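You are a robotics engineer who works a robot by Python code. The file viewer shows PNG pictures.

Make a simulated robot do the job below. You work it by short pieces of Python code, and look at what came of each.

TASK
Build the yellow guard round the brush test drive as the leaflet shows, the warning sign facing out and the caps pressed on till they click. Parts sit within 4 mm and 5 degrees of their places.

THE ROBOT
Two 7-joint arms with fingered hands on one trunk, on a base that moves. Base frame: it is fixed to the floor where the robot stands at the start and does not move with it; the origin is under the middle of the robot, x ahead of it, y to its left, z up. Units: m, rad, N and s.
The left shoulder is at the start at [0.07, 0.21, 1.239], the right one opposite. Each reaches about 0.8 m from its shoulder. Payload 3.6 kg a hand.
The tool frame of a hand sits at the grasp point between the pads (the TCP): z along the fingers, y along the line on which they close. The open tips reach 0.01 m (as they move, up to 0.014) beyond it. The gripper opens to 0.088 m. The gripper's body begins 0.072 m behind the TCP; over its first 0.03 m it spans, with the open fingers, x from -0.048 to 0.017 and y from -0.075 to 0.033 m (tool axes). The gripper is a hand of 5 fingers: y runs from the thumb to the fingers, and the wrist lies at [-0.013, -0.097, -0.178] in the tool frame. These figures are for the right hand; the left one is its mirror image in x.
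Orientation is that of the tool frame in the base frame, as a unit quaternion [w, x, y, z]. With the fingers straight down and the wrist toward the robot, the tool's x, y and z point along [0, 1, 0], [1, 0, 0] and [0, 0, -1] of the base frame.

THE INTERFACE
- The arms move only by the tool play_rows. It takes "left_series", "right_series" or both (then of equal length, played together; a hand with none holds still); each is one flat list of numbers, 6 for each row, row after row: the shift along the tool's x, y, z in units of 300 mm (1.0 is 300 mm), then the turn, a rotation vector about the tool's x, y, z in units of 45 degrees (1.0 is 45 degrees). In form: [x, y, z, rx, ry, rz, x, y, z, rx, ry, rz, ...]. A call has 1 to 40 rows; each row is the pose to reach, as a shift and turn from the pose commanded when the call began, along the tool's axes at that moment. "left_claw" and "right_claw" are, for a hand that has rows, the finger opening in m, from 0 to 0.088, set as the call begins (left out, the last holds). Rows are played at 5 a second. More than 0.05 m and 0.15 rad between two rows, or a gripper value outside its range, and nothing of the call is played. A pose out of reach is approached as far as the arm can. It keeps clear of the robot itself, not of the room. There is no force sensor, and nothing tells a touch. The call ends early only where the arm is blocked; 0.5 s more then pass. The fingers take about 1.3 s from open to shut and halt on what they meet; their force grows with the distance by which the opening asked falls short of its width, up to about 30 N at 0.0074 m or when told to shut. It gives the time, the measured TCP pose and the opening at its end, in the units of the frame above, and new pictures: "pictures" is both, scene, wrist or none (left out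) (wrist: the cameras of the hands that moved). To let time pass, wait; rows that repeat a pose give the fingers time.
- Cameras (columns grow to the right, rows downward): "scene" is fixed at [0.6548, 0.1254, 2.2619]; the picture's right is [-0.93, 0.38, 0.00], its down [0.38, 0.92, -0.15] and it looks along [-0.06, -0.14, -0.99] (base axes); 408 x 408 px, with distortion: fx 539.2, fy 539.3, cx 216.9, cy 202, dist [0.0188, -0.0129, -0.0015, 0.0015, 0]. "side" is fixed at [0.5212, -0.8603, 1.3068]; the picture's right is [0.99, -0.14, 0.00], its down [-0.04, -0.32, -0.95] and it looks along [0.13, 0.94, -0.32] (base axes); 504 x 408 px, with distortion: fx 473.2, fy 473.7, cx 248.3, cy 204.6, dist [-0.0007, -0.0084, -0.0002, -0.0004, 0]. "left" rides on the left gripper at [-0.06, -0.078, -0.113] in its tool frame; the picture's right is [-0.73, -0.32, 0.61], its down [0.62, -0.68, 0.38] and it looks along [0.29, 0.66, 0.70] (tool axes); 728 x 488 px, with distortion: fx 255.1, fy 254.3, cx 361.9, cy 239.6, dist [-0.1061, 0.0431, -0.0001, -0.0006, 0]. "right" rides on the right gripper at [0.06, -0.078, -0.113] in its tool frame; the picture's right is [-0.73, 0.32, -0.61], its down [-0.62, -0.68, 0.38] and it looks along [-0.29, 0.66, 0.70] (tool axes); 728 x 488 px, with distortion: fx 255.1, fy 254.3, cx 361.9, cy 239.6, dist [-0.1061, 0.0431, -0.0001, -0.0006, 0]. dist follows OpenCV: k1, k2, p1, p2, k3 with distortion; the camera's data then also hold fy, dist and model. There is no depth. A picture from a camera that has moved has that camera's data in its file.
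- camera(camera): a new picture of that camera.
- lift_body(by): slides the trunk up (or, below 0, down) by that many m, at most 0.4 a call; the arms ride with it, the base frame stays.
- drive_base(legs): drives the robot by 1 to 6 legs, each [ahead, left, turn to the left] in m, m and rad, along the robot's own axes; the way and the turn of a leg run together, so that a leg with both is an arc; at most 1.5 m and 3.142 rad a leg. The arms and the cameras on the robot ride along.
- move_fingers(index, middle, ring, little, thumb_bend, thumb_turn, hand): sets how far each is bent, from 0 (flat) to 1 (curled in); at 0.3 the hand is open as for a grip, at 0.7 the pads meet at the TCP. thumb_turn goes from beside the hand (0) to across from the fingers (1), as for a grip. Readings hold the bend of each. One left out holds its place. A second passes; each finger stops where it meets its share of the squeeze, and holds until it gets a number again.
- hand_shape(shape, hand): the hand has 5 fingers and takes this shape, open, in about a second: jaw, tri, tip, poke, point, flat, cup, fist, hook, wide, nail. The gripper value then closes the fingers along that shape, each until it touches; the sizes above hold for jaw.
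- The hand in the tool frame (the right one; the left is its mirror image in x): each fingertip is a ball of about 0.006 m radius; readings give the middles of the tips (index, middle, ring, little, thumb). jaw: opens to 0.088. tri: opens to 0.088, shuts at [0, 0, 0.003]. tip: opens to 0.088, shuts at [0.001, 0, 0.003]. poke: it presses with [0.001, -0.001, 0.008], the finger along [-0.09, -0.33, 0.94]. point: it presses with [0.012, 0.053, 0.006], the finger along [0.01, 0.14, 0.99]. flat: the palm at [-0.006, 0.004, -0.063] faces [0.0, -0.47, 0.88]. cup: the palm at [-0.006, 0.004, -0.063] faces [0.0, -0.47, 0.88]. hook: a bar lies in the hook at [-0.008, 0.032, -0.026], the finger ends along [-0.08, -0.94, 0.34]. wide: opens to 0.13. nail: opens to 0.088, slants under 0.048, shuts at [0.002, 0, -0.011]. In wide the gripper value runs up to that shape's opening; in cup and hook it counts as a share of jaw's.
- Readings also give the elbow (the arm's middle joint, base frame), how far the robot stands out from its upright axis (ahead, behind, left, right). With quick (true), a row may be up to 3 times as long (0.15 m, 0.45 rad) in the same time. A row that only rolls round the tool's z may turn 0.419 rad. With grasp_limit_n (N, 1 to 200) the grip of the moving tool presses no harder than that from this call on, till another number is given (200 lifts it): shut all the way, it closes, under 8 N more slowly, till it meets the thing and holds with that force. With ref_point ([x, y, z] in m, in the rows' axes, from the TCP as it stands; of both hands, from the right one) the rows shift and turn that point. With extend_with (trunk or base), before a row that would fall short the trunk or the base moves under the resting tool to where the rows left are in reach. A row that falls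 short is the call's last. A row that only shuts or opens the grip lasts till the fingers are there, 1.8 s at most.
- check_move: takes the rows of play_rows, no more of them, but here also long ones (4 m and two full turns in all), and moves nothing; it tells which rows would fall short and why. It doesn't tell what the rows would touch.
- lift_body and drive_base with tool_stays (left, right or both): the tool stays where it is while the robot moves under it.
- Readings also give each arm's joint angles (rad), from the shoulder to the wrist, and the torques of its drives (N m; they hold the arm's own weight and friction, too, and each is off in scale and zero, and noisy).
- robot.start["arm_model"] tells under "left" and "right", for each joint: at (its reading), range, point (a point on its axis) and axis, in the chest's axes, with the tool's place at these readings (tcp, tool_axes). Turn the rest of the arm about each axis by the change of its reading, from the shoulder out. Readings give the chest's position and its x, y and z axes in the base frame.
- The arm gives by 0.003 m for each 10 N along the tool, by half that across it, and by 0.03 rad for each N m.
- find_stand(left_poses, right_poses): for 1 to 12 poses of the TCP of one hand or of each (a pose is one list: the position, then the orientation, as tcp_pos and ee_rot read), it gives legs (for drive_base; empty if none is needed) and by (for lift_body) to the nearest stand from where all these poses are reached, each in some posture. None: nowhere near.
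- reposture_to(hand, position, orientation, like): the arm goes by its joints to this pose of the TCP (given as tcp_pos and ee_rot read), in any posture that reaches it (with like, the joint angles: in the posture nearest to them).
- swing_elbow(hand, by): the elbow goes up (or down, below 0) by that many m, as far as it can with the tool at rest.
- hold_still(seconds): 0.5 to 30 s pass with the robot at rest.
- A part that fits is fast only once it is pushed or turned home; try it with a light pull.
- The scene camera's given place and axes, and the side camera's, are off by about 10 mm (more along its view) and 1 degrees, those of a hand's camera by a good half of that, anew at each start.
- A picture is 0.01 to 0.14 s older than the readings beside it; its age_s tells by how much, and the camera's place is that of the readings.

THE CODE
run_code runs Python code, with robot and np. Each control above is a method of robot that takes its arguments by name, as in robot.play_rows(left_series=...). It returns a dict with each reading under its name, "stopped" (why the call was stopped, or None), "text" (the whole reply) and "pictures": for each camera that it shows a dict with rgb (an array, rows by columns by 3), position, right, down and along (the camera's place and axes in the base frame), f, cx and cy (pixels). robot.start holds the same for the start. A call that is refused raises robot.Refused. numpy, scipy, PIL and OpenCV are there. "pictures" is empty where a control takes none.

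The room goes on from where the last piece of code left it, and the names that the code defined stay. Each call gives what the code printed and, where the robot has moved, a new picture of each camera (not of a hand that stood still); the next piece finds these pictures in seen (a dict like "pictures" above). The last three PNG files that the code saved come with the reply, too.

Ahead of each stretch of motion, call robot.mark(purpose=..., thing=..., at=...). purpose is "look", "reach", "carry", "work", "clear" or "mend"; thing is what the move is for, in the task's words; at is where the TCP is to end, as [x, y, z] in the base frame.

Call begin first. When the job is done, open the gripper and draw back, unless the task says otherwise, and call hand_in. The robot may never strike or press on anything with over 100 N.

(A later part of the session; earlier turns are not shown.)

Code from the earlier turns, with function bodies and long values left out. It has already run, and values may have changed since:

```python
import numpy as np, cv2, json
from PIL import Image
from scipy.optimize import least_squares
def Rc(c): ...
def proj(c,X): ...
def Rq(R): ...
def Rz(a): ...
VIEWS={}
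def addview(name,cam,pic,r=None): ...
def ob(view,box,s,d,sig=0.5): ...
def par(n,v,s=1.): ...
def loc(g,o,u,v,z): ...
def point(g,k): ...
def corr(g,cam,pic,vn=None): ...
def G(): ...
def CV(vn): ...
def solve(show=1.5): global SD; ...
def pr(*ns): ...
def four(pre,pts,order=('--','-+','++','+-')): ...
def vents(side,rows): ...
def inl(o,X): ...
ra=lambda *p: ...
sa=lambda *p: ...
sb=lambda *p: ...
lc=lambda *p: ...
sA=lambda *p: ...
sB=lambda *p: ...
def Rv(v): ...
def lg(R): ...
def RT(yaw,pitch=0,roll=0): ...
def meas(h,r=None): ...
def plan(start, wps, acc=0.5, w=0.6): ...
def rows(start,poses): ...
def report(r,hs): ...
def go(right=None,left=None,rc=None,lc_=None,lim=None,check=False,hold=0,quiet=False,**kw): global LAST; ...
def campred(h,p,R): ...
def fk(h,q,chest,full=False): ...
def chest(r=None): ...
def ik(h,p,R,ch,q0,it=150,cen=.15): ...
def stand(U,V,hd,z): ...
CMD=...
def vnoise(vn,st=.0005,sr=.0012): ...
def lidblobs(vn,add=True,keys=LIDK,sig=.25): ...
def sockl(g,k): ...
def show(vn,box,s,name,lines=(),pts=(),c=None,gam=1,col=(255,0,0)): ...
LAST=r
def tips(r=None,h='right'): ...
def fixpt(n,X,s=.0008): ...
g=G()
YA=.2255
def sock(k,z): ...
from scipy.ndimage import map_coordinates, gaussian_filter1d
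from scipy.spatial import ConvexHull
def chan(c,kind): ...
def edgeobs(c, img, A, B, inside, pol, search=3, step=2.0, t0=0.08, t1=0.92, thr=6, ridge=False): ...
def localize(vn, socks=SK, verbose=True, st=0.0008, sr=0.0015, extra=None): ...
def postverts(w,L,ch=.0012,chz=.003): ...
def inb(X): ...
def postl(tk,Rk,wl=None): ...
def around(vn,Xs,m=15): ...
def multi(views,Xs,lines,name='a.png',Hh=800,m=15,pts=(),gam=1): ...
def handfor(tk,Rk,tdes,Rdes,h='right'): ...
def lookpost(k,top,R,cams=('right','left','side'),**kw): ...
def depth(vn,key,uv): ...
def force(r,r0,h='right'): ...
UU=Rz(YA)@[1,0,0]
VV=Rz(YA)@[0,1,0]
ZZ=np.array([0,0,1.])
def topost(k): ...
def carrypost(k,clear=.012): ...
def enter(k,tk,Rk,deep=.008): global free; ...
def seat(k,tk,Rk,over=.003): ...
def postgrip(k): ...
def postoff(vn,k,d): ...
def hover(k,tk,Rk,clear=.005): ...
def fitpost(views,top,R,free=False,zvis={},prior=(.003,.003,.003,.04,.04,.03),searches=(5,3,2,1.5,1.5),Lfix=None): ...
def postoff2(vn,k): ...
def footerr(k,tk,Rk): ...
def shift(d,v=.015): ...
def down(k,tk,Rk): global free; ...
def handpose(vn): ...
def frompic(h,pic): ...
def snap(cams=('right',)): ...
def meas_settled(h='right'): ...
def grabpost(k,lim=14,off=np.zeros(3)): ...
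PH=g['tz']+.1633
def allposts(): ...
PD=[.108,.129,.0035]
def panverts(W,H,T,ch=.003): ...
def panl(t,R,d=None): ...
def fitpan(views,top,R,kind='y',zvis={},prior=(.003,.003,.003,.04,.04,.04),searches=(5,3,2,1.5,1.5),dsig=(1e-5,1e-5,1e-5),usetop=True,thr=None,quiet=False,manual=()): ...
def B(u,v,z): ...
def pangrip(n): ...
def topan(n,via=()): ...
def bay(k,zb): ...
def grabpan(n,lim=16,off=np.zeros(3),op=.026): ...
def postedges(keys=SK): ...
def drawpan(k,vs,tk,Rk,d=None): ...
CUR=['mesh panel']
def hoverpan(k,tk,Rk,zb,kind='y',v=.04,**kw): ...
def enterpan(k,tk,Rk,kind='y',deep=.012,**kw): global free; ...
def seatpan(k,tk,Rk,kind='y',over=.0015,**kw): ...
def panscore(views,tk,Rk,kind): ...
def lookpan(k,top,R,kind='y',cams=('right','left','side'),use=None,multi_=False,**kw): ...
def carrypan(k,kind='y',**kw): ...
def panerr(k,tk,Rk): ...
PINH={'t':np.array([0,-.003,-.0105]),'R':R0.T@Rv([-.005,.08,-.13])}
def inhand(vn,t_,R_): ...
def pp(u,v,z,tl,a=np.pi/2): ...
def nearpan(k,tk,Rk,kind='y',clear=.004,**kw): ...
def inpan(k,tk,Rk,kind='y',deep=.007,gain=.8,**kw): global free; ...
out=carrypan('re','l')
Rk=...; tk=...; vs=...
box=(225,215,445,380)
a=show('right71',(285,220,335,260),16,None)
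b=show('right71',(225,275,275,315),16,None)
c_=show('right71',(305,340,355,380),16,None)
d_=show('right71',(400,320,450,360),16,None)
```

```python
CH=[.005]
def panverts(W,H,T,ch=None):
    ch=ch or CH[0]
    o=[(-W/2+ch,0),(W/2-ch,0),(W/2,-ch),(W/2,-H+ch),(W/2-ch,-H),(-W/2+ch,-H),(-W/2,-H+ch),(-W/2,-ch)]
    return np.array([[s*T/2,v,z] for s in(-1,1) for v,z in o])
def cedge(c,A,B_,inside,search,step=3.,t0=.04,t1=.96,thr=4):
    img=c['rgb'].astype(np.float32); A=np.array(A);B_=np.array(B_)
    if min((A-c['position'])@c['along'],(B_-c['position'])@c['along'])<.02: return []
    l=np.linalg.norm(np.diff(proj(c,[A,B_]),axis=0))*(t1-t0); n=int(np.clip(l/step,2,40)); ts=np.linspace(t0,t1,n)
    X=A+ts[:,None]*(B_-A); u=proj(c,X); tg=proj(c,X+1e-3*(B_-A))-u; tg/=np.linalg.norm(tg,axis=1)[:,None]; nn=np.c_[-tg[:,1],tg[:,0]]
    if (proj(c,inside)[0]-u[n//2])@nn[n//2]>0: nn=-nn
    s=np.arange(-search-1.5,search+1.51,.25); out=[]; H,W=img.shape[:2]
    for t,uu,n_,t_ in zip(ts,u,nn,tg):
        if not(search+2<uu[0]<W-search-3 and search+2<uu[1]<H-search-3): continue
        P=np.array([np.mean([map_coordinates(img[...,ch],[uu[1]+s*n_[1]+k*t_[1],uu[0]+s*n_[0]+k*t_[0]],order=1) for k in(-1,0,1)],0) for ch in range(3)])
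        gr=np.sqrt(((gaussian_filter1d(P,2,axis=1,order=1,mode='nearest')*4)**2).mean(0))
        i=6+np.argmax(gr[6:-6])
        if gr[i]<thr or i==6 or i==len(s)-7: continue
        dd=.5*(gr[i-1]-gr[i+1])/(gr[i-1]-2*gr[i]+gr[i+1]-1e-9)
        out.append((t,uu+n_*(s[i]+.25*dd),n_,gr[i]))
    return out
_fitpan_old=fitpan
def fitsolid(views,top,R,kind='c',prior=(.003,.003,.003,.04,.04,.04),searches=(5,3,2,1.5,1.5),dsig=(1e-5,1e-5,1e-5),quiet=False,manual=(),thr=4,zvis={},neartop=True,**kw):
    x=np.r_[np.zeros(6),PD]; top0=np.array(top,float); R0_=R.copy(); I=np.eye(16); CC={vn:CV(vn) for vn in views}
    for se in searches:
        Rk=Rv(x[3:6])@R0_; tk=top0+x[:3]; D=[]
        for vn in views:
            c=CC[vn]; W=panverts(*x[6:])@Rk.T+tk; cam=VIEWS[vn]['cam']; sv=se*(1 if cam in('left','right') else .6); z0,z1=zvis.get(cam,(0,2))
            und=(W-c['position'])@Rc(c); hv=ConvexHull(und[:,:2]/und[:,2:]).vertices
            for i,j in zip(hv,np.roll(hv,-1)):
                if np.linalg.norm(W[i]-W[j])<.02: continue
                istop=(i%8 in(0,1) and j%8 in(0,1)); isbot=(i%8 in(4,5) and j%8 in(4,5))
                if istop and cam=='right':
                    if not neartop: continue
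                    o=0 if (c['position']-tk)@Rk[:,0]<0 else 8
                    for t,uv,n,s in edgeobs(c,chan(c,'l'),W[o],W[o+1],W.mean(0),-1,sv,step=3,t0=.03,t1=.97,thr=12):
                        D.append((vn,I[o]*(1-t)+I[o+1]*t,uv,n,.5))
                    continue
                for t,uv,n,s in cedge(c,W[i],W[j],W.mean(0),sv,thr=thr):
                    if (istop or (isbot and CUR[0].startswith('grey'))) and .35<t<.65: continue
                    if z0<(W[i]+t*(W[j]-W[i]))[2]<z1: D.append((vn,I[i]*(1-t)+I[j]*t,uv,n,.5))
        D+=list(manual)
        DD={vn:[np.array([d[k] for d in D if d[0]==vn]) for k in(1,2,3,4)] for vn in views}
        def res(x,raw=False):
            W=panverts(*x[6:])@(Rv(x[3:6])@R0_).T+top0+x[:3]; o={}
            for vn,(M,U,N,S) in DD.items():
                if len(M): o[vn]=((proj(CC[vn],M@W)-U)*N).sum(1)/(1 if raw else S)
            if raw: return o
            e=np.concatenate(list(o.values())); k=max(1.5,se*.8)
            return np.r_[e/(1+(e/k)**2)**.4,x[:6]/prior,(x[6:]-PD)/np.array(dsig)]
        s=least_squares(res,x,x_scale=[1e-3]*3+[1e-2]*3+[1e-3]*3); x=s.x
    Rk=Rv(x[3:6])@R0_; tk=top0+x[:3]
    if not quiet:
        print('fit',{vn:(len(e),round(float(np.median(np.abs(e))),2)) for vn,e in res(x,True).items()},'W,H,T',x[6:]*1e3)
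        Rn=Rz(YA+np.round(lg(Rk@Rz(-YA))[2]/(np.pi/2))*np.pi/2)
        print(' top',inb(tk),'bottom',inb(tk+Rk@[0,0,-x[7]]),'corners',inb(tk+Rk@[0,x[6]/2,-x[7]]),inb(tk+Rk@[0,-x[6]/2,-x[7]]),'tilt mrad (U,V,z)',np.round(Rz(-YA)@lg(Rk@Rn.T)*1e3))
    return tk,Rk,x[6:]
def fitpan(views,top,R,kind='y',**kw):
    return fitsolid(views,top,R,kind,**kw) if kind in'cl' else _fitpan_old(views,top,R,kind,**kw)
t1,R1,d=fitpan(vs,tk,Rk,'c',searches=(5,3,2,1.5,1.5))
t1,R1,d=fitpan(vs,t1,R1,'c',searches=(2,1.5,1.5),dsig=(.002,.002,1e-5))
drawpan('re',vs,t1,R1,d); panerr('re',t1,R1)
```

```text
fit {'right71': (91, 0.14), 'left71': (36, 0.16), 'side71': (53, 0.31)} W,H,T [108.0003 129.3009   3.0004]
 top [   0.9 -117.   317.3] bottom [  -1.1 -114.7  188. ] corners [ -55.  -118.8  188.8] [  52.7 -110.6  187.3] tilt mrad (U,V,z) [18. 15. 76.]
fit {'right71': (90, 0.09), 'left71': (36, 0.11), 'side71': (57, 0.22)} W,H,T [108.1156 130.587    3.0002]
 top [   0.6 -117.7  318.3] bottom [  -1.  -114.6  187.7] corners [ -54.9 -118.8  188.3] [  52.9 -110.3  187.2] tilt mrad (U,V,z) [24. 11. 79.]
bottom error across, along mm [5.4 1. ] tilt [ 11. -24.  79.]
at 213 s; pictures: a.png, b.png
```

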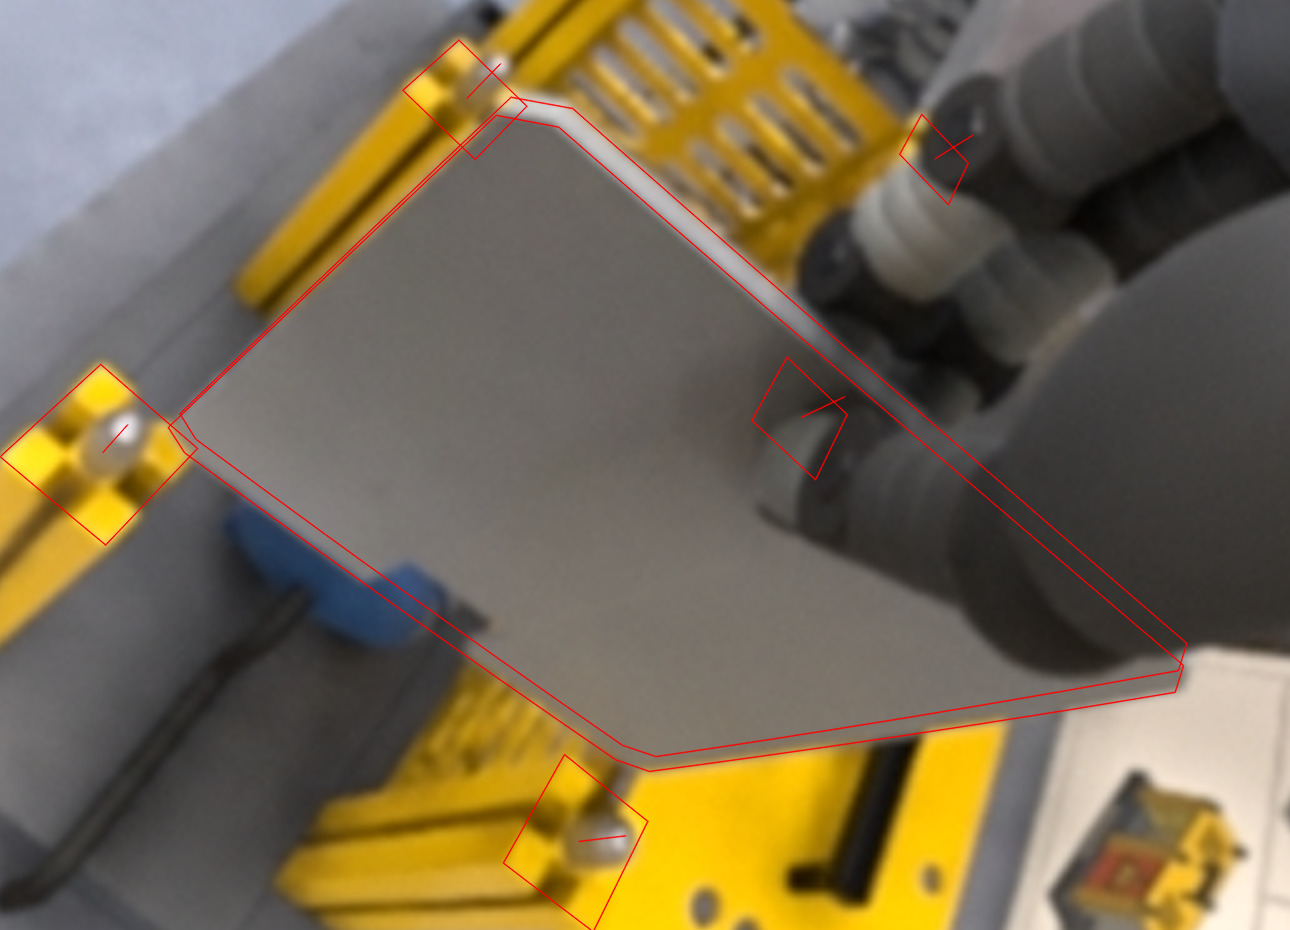

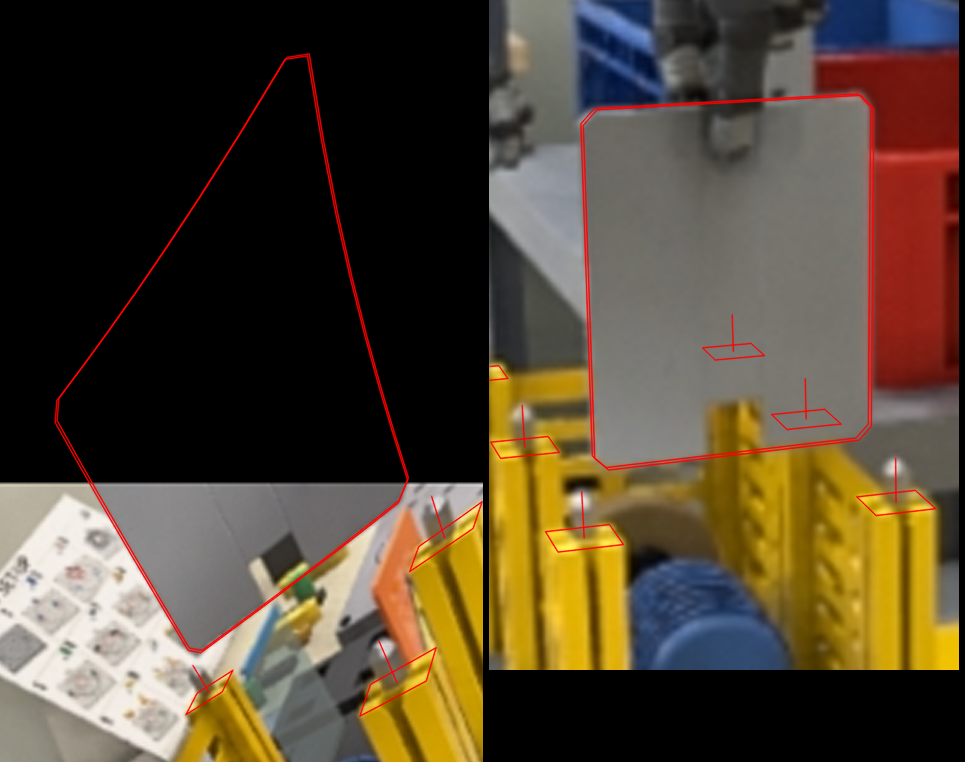

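```python
PD[:]=[.108,.1302,.003]
tk,Rk,d=fitpan(vs,t1,R1,'c',searches=(2,1.5,1.5))
p,R=meas('right'); print('in hand',R.T@(tk-p),lg(R.T@Rk@PINH['R'].T))
tk,Rk,vs=nearpan('re',tk,Rk,'c',searches=(5,3,2,1.5))
```

```text
fit {'right71': (91, 0.11), 'left71': (36, 0.15), 'side71': (57, 0.21)} W,H,T [108.0002 130.2004   3.0003]
 top [   0.7 -117.5  318. ] bottom [  -1.  -114.6  187.8] corners [ -54.9 -118.8  188.5] [  52.8 -110.4  187.2] tilt mrad (U,V,z) [23. 13. 78.]
in hand [-0.0016 -0.0008 -0.0107] [-0.0233  0.0182 -0.0821]
right pos [ 0.5475 -0.0127  1.1363] err mm [-0.3  0.2 -1.2] rot err mrad [0.5 0.7 2.7] gap 0.0003 q [1.803, 0.92, -1.672, 1.651, 2.29, -1.225, -1.014] tq [12.12, -0.92, 5.4, -0.47, 0.65, 0.28, 0.13]
t 214.9 stopped None chest [0.0368, 0.0501, 1.2407]
views ['right72', 'left72', 'side72']
right72 edges 0 other 69 med px 0.10 corr [-0.2 -2.1  1.4  3.9 -0.2 -0.2]
left72 edges 0 other 83 med px 0.09 corr [ 0.1  0.3 -1.4  0.4  0.3  0.8]
fit {'right72': (94, 0.19), 'left72': (37, 0.25), 'side72': (55, 0.13)} W,H,T [108.0013 130.2003   3.0006]
 top [  -0.3 -120.2  297.1] bottom [   0.1 -120.4  166.9] corners [ -53.9 -120.   166.7] [  54.1 -120.8  167. ] tilt mrad (U,V,z) [-2. -3. -7.]
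bottom error across, along mm [-0.4 -0.1] tilt [-3.  2. -7.]
Traceback (most recent call last):
  File "code79", line 4, in <module>
    tk,Rk,vs=nearpan('re',tk,Rk,'c',searches=(5,3,2,1.5))
             ~~~~~~~^^^^^^^^^^^^^^^^^^^^^^^^^^^^^^^^^^^^^
  File "code68", line 7, in nearpan
    ims=[show(v,around(v,[c_],22),9,None) for v in vs[:2] for c_ in cs]; Image.fromarray(np.hstack([i[:390,:390] for i in ims])).save('c.png')
                                                                                         ~~~~~~~~~^^^^^^^^^^^^^^^^^^^^^^^^^^^^^
ValueError: all the input array dimensions except for the concatenation axis must match exactly, but along dimension 0, the array at index 0 has size 390 and the array at index 2 has size 387
at 215 s; pictures: scene, right, side, a.png, b.png
```

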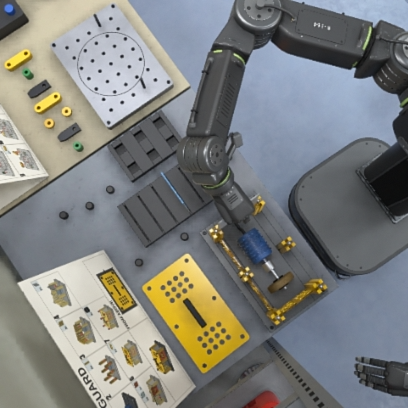

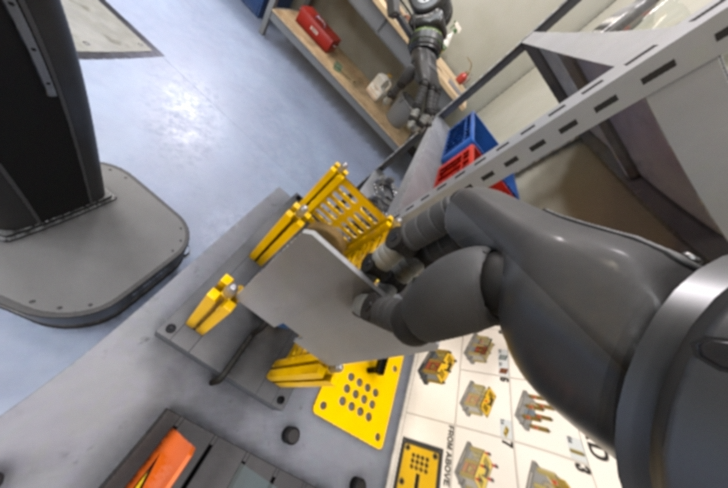

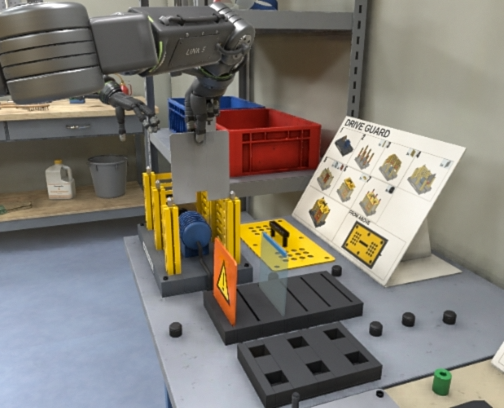

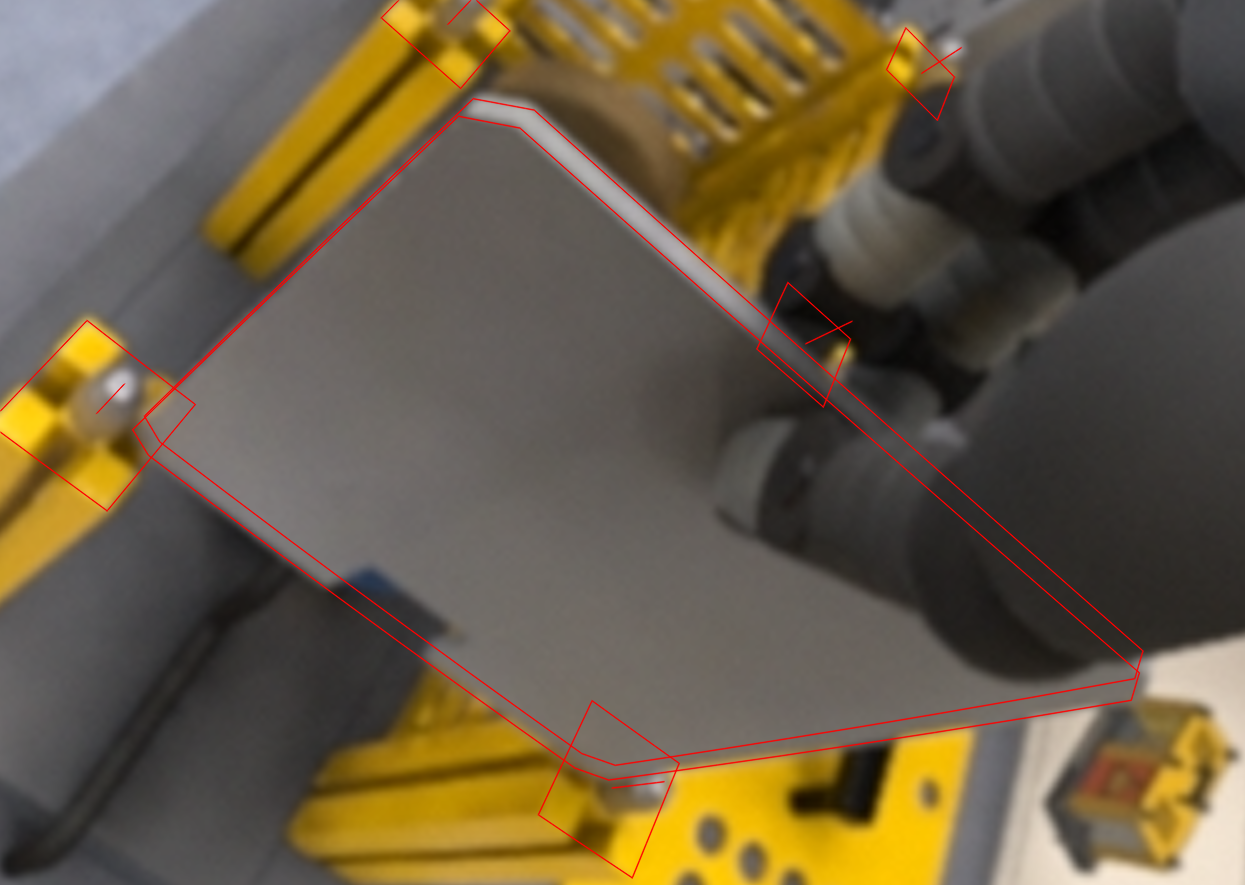

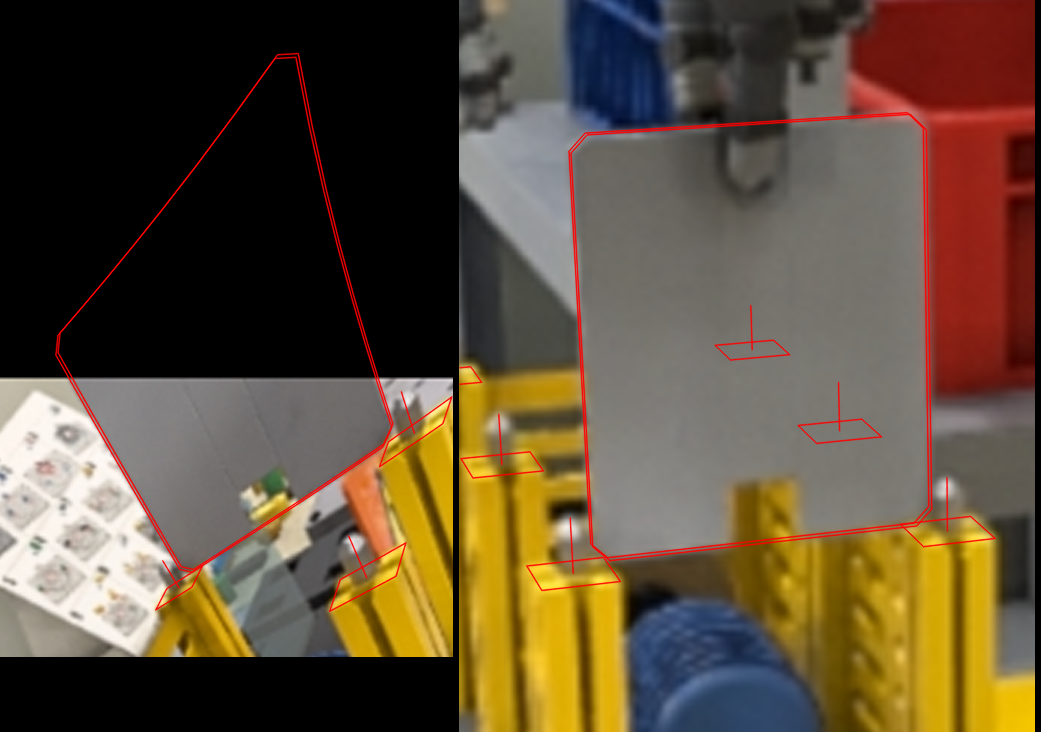

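```python
def nearpan(k,tk,Rk,kind='y',clear=.004,**kw):
    z0=(tk+Rk@[0,0,-PD[1]])[2]; top,Rp=bay(k,min(z0,PH+.0195)); pn,Rn=handfor(tk,Rk,top,Rp); dz=top[2]-PD[1]-(PH+clear)
    r=go(right=[(pn,Rn,.025),(pn-ZZ*dz,Rn,.02)])
    out=lookpan(k,*bay(k,PH+clear),kind,**kw); panerr(k,*out[:2])
    t_,R_,vs=out; cs=[t_+R_@[0,s*PD[0]/2,-PD[1]] for s in(1,-1)]
    ims=[show(v,around(v,[c_],23),9,None) for v in vs[:2] for c_ in cs]; Image.fromarray(np.hstack([i[:380,:380] for i in ims])).save('c.png')
    return out
vs=['right72','left72','side72']
tk,Rk,d=fitpan(vs,*bay('re',PH+.004),'c',searches=(3,2,1.5))
tk,Rk,vs=inpan('re',tk,Rk,'c',deep=.012,searches=(3,2,1.5))
```

```text
fit {'right72': (93, 0.19), 'left72': (37, 0.23), 'side72': (55, 0.13)} W,H,T [108.0013 130.2003   3.0006]
 top [  -0.3 -120.2  297. ] bottom [   0.1 -120.4  166.9] corners [ -53.9 -120.   166.7] [  54.1 -120.8  167. ] tilt mrad (U,V,z) [-2. -3. -7.]
right pos [ 0.5503 -0.0124  1.1213] err mm [ 2.7  0.2 -0.6] rot err mrad [0.5 0.7 2.7] gap 0.0001 q [1.77, 0.927, -1.676, 1.663, 2.272, -1.197, -1.028] tq [11.88, -0.65, 5.27, -0.1, 0.55, 0.34, 0.14]
t 216.9 stopped None chest [0.0368, 0.0501, 1.2407]
force [ 0.2  0.3 -0.7]
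views ['right73', 'left73', 'side73']
right73 edges 0 other 67 med px 0.13 corr [ 0.2 -2.4  1.1  2.8  0.7 -0.1]
left73 edges 0 other 83 med px 0.12 corr [ 0.2  0.1 -1.3 -0.1  0.1  0.2]
fit {'right73': (63, 0.11), 'left73': (37, 0.27), 'side73': (53, 0.14)} W,H,T [108.0015 130.2003   3.0009]
 top [  -0.2 -119.5  280.9] bottom [  -1.4 -128.8  151.1] corners [ -55.2 -123.2  151.2] [  52.3 -134.4  150.9] tilt mrad (U,V,z) [ -72.    6. -104.]
bottom error across, along mm [-8.8  1.5] tilt [   6.   72. -104.]
at 217 s; pictures: scene, right, side, a.png, b.png
```

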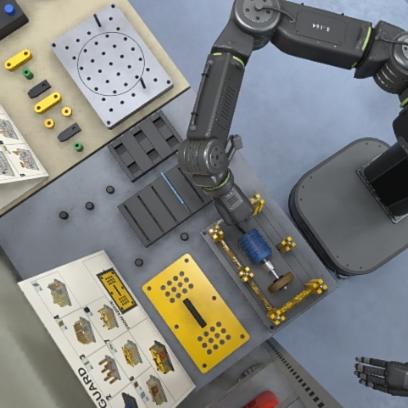

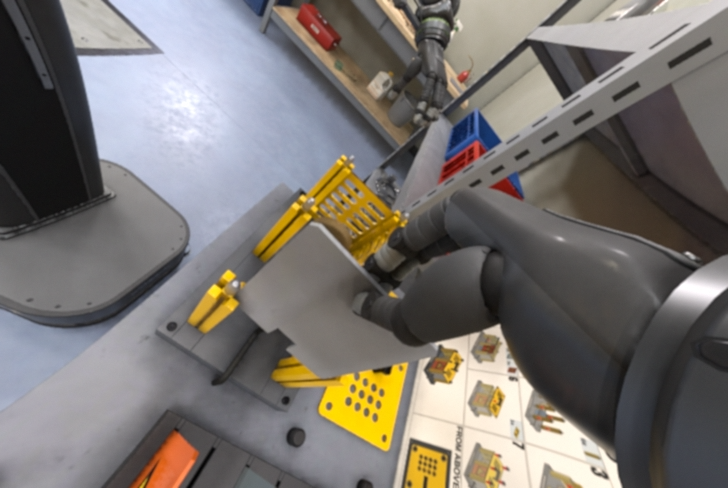

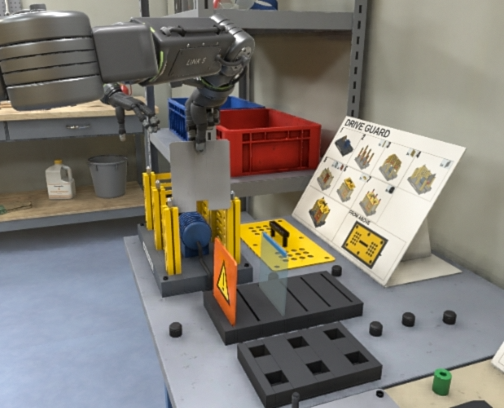

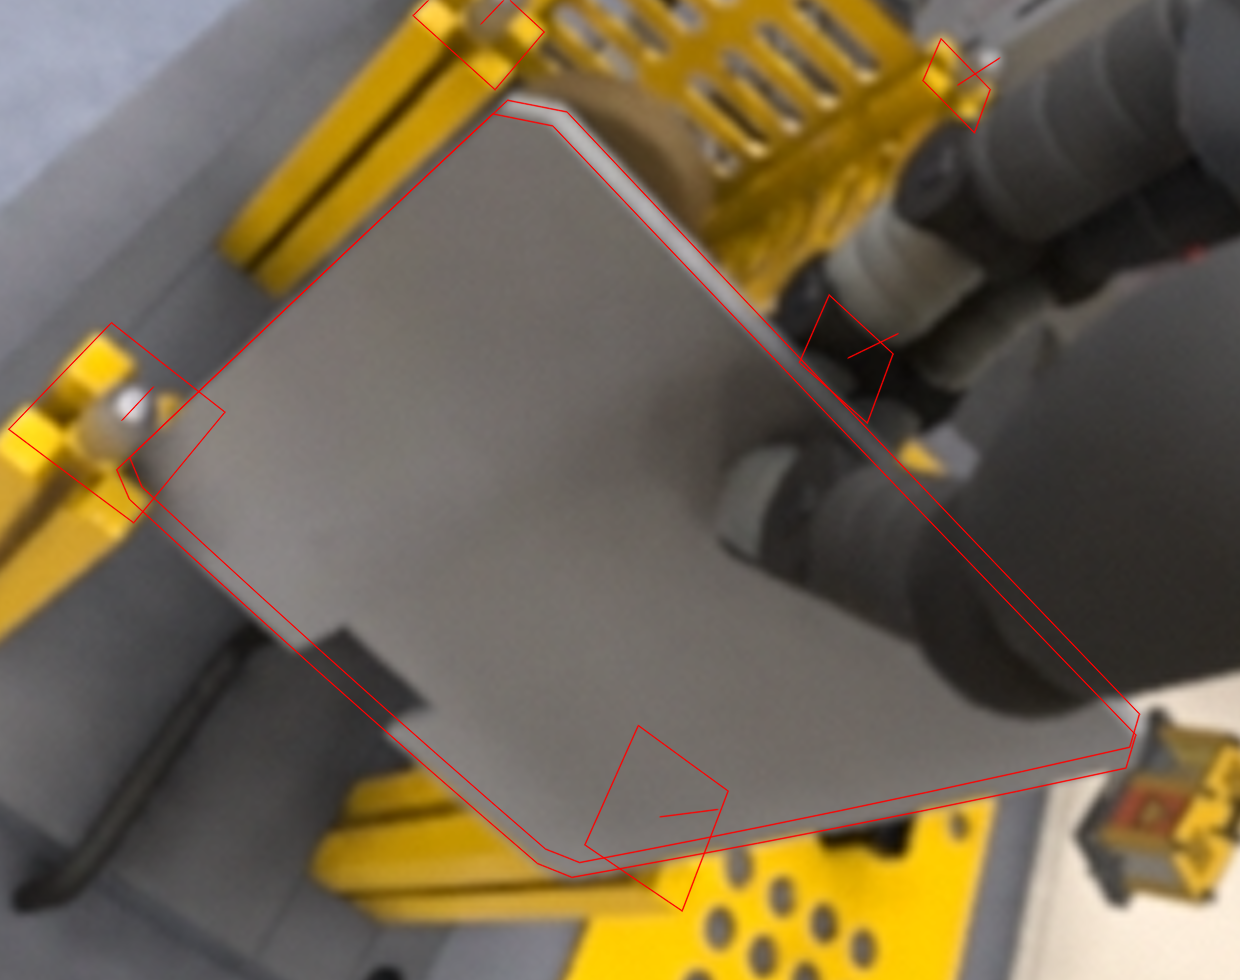

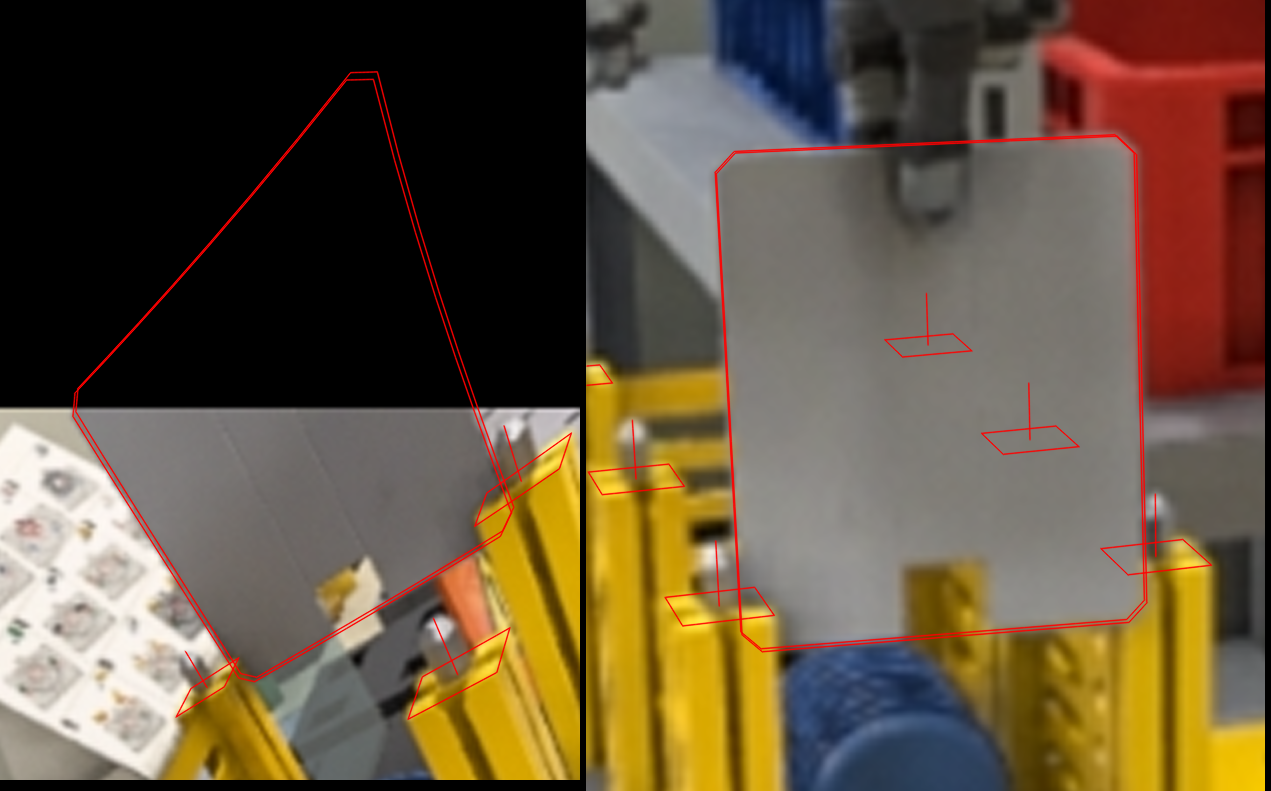

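```python
p,R=CMD['right']
robot.mark(purpose='mend',thing=CUR[0],at=(p+ZZ*.033).tolist())
r=go(right=[(p+ZZ*.033,R,.025)]); print(r['right_fingertips'])
tk,Rk,vs=lookpan('re',*bay('re',PH+.021),'c',multi_=True,searches=(9,6,4,2)); panerr('re',tk,Rk)
```

```text
right pos [ 0.5494 -0.0124  1.156 ] err mm [1.8 0.2 1.1] rot err mrad [0.5 0.8 0.8] gap 0.0001 q [1.815, 0.913, -1.649, 1.639, 2.297, -1.253, -0.997] tq [12.38, -0.92, 5.18, -0.31, 0.7, 0.38, 0.1]
t 219.0 stopped None chest [0.0365, 0.049, 1.2454]
[[0.0067, 0.0035, 0.0029], [-0.0063, 0.0035, 0.0028], [-0.021, -0.0035, -0.0547], [-0.031, -0.005, -0.0595], [0.0003, -0.0061, 0.0023]]
views ['right74', 'left74', 'side74']
right74 edges 0 other 66 med px 0.09 corr [ 0.  -1.7  0.8  1.9  0.8  0.3]
left74 edges 0 other 81 med px 0.12 corr [-0.1  0.5 -1.4  0.9  0.7  1.3]
scores [1161, 1164, 1149, 1169, 1161, 1164, 1169, 1177, 1161]
fit {'right74': (106, 0.14), 'left74': (34, 0.33), 'side74': (59, 0.2)} W,H,T [108.0023 130.2008   3.001 ]
 top [   0.1 -118.6  314.5] bottom [   0.4 -131.5  185. ] corners [ -53.6 -130.3  184.7] [  54.4 -132.7  185.2] tilt mrad (U,V,z) [-99.  -3. -23.]
bottom error across, along mm [-11.5  -0.4] tilt [ -3.  99. -23.]
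at 219 s; pictures: scene, right, side, a.png, b.png
```

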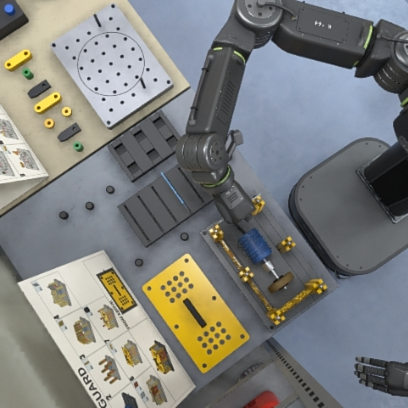

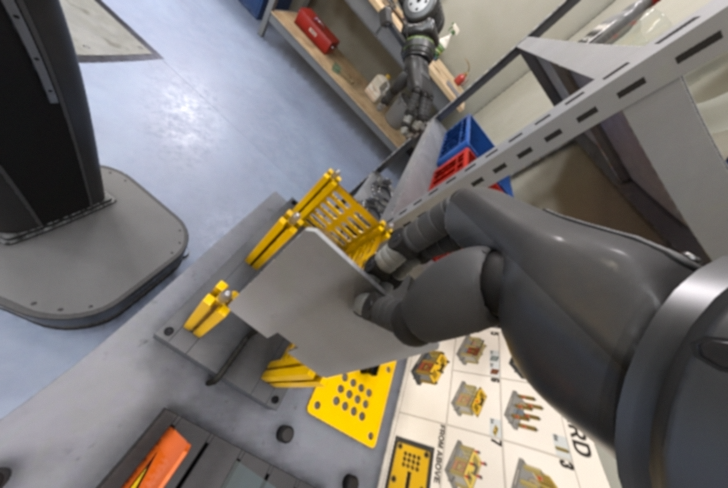

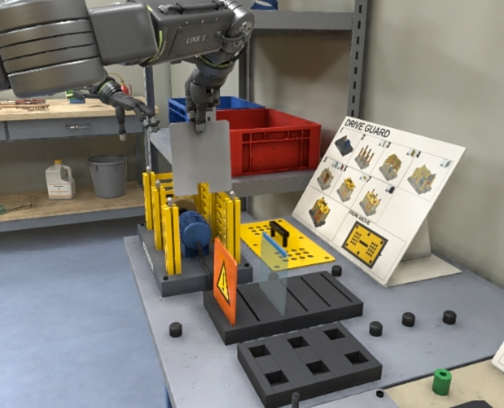

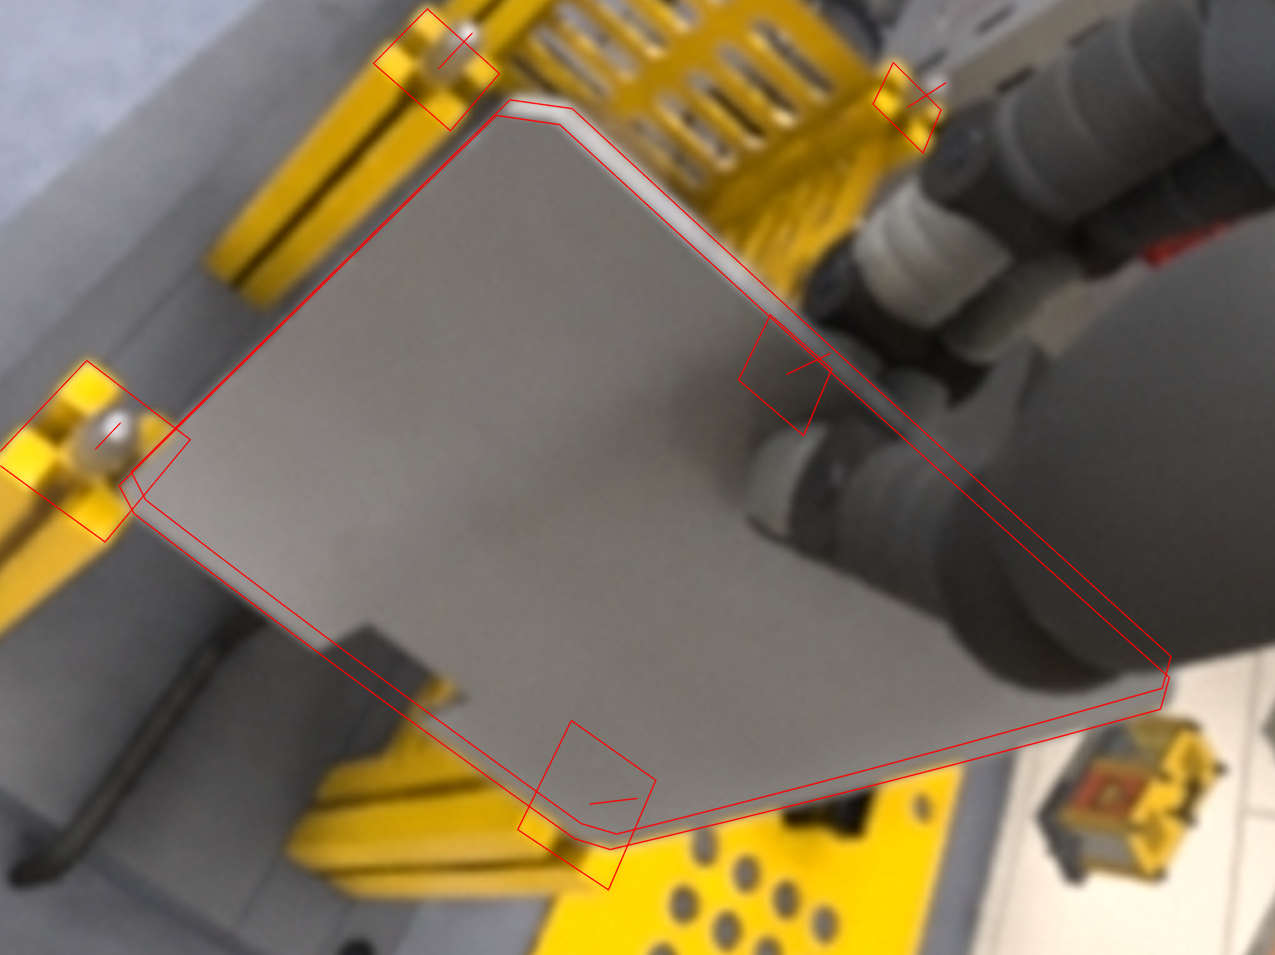

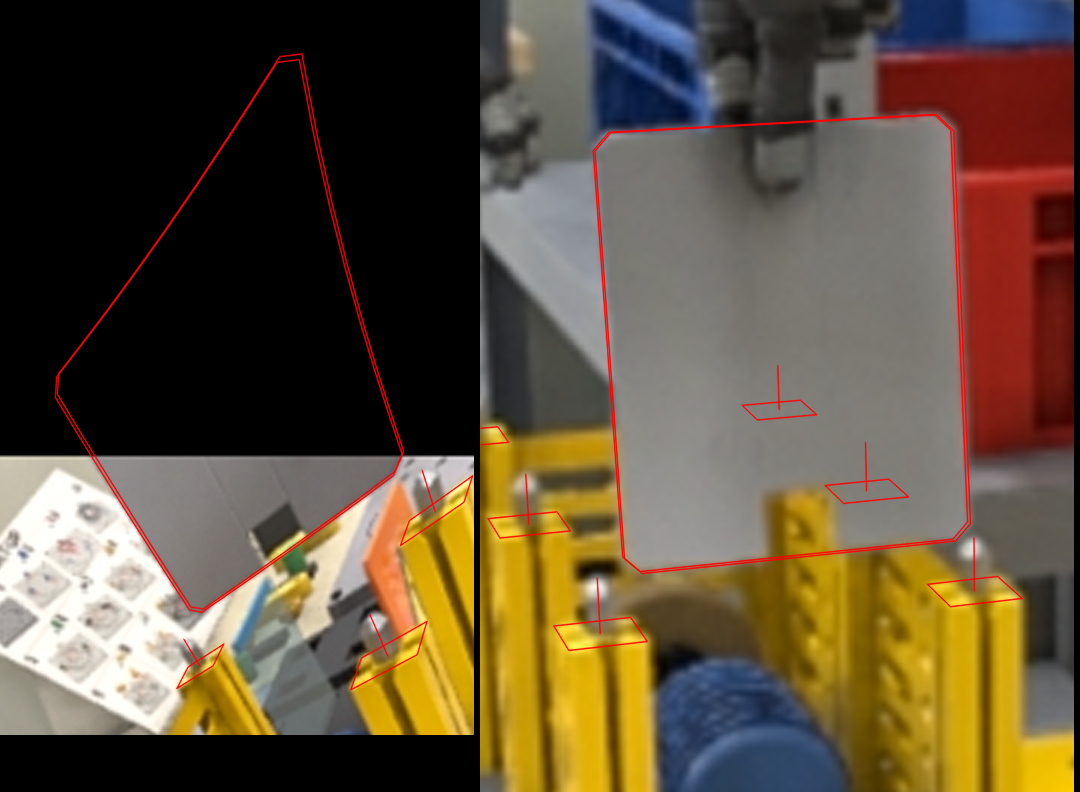

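```python
robot.mark(purpose='carry',thing=CUR[0],at=(bay('re',g['bz'])[0]-ZZ*.01).tolist())
tk,Rk,vs=nearpan('re',tk,Rk,'c',clear=.002,searches=(5,3,2,1.5)); print(LAST['right_fingertips'])
```

```text
right pos [ 0.5478 -0.012   1.1361] err mm [0.3 1.  0.1] rot err mrad [-1.8  0.2 -2.5] gap 0.0001 q [1.723, 0.949, -1.614, 1.634, 2.349, -1.213, -1.098] tq [12.0, -0.6, 5.39, -0.14, 0.64, 0.35, 0.1]
t 220.5 stopped None chest [0.0365, 0.049, 1.2454]
views ['right75', 'left75', 'side75']
right75 edges 0 other 67 med px 0.21 corr [-0.2 -3.3  1.1  4.2  0.7  0.5]
left75 edges 0 other 81 med px 0.10 corr [-0.   0.5 -1.5  0.7  0.5  1.2]
fit {'right75': (105, 0.16), 'left75': (40, 0.22), 'side75': (56, 0.25)} W,H,T [108.0017 130.2004   3.0007]
 top [  -0.2 -120.3  295.3] bottom [   0.6 -121.3  165.1] corners [ -53.4 -120.8  164.8] [  54.6 -121.8  165.5] tilt mrad (U,V,z) [-7. -6. -9.]
bottom error across, along mm [-1.3 -0.6] tilt [-6.  7. -9.]
[[0.0067, 0.0035, 0.0029], [-0.0063, 0.0035, 0.0028], [-0.021, -0.0035, -0.0547], [-0.031, -0.005, -0.0595], [0.0004, -0.0067, 0.0017]]
at 221 s; pictures: scene, right, side, a.png, b.png, c.png
```

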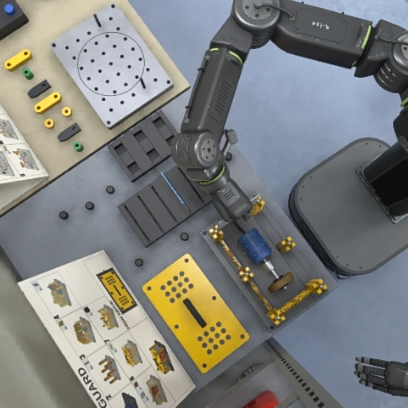

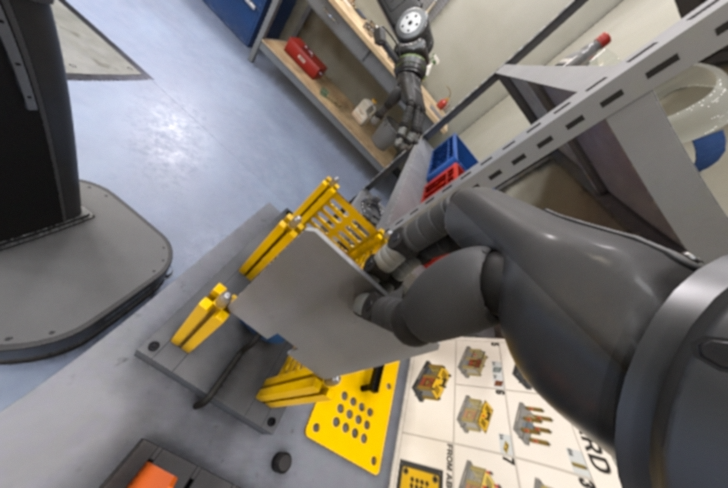

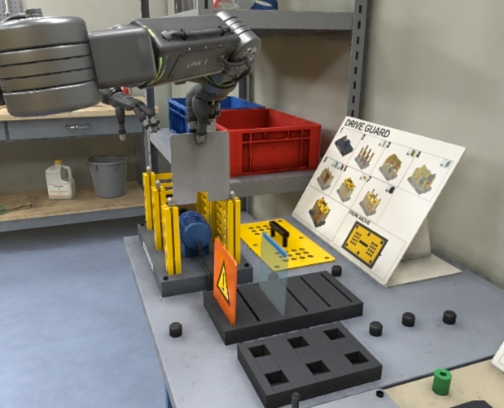

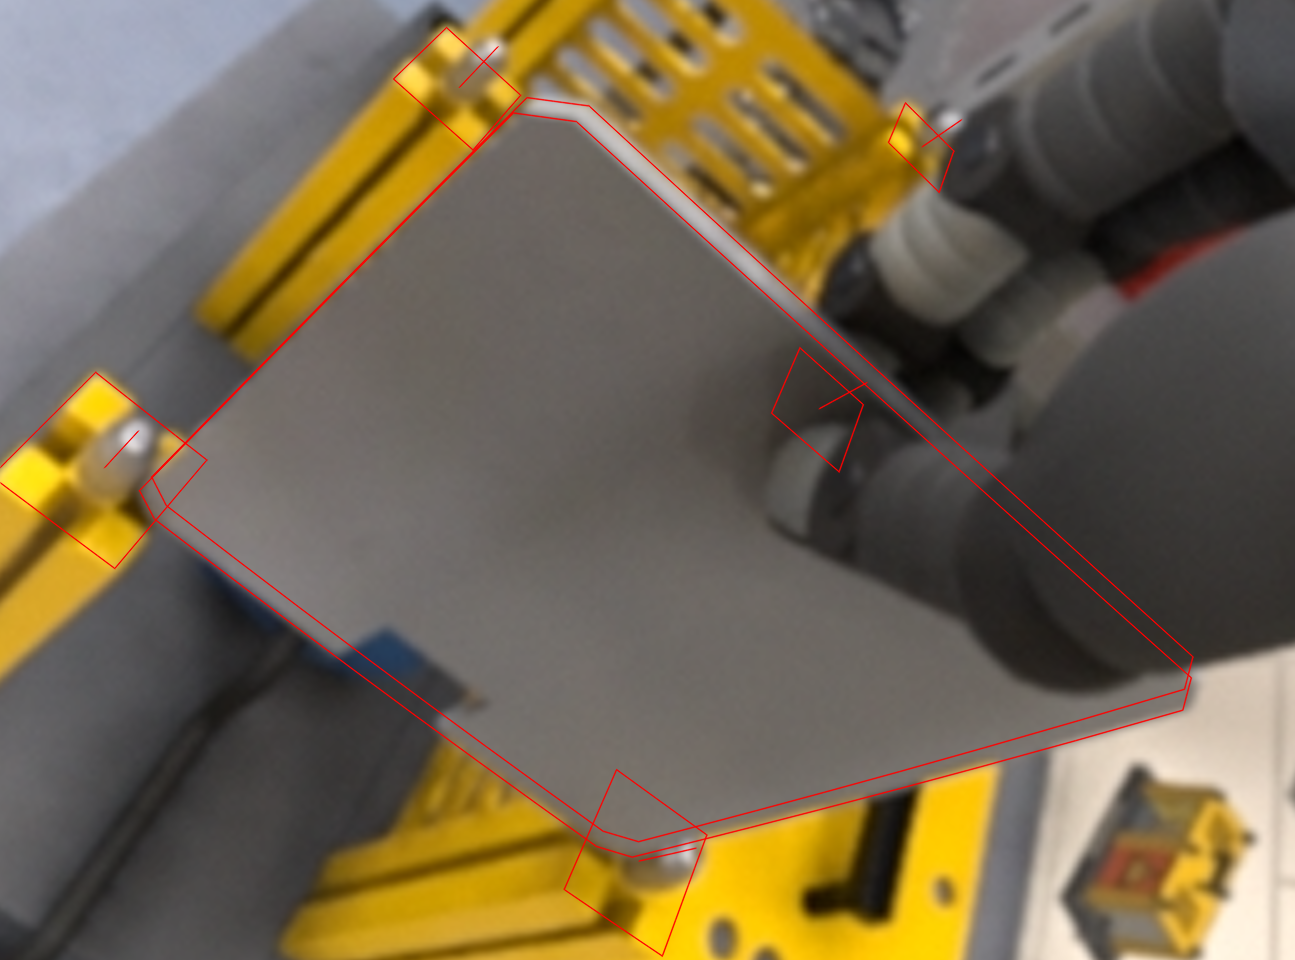

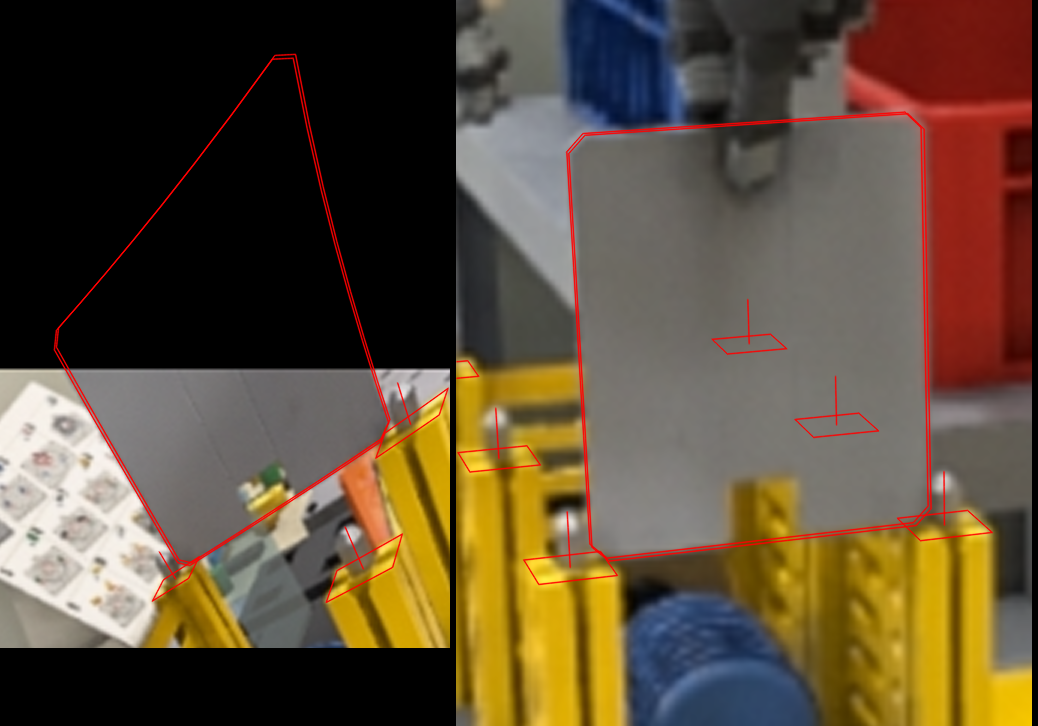

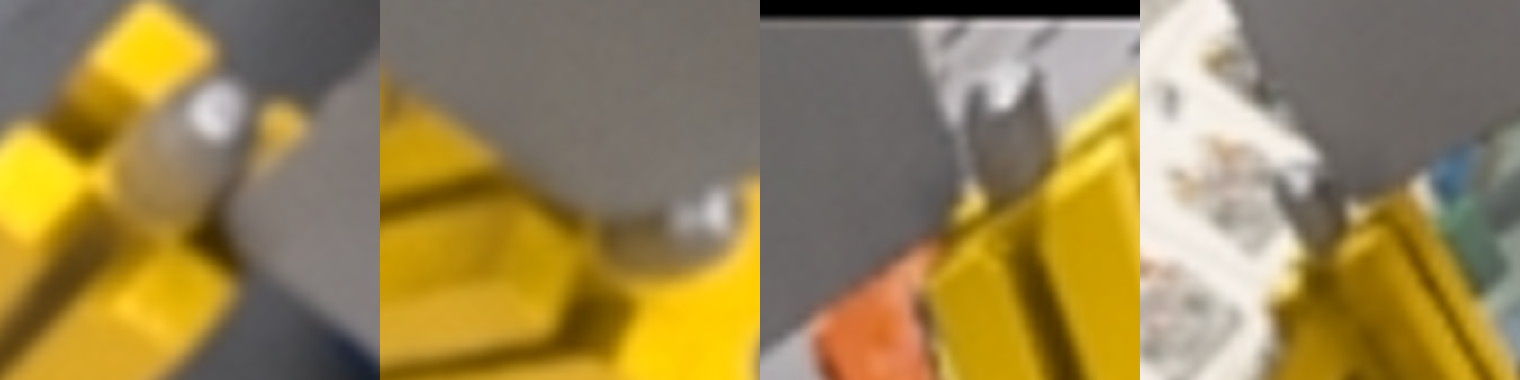

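```python
tk,Rk,vs=inpan('re',tk+UU*.0008-VV*.0003,Rk,'c',deep=.005,searches=(4,3,2,1.5)); print(LAST['right_fingertips'])
```

```text
right pos [ 0.5467 -0.013   1.1288] err mm [ 0.5 -1.  -0.3] rot err mrad [-3.8 -0.2 -0.5] gap 0.0001 q [1.709, 0.956, -1.616, 1.649, 2.342, -1.199, -1.101] tq [11.82, -0.62, 5.37, -0.37, 0.72, 0.28, 0.12]
t 221.8 stopped None chest [0.0365, 0.0489, 1.2454]
force [-0.3 -0.2  0.2]
views ['right76', 'left76', 'side76']
right76 edges 0 other 71 med px 0.12 corr [ 0.1 -1.9  1.3  2.6  1.1  0.3]
left76 edges 0 other 84 med px 0.10 corr [ 0.   0.5 -1.5  0.8  0.6  1.2]
fit {'right76': (98, 0.15), 'left76': (38, 0.21), 'side76': (54, 0.16)} W,H,T [108.0011 130.2004   3.0004]
 top [  -2.  -119.2  288.6] bottom [  -0.7 -120.3  158.4] corners [ -54.7 -119.4  157.9] [  53.3 -121.1  159. ] tilt mrad (U,V,z) [ -8. -10. -16.]
bottom error across, along mm [-0.3  0.7] tilt [-10.   8. -16.]
[[0.0067, 0.0035, 0.0029], [-0.0071, 0.0031, 0.0028], [-0.021, -0.0035, -0.0547], [-0.031, -0.005, -0.0595], [0.0004, -0.0067, 0.0017]]
at 222 s; pictures: scene, right, side, a.png, b.png
```

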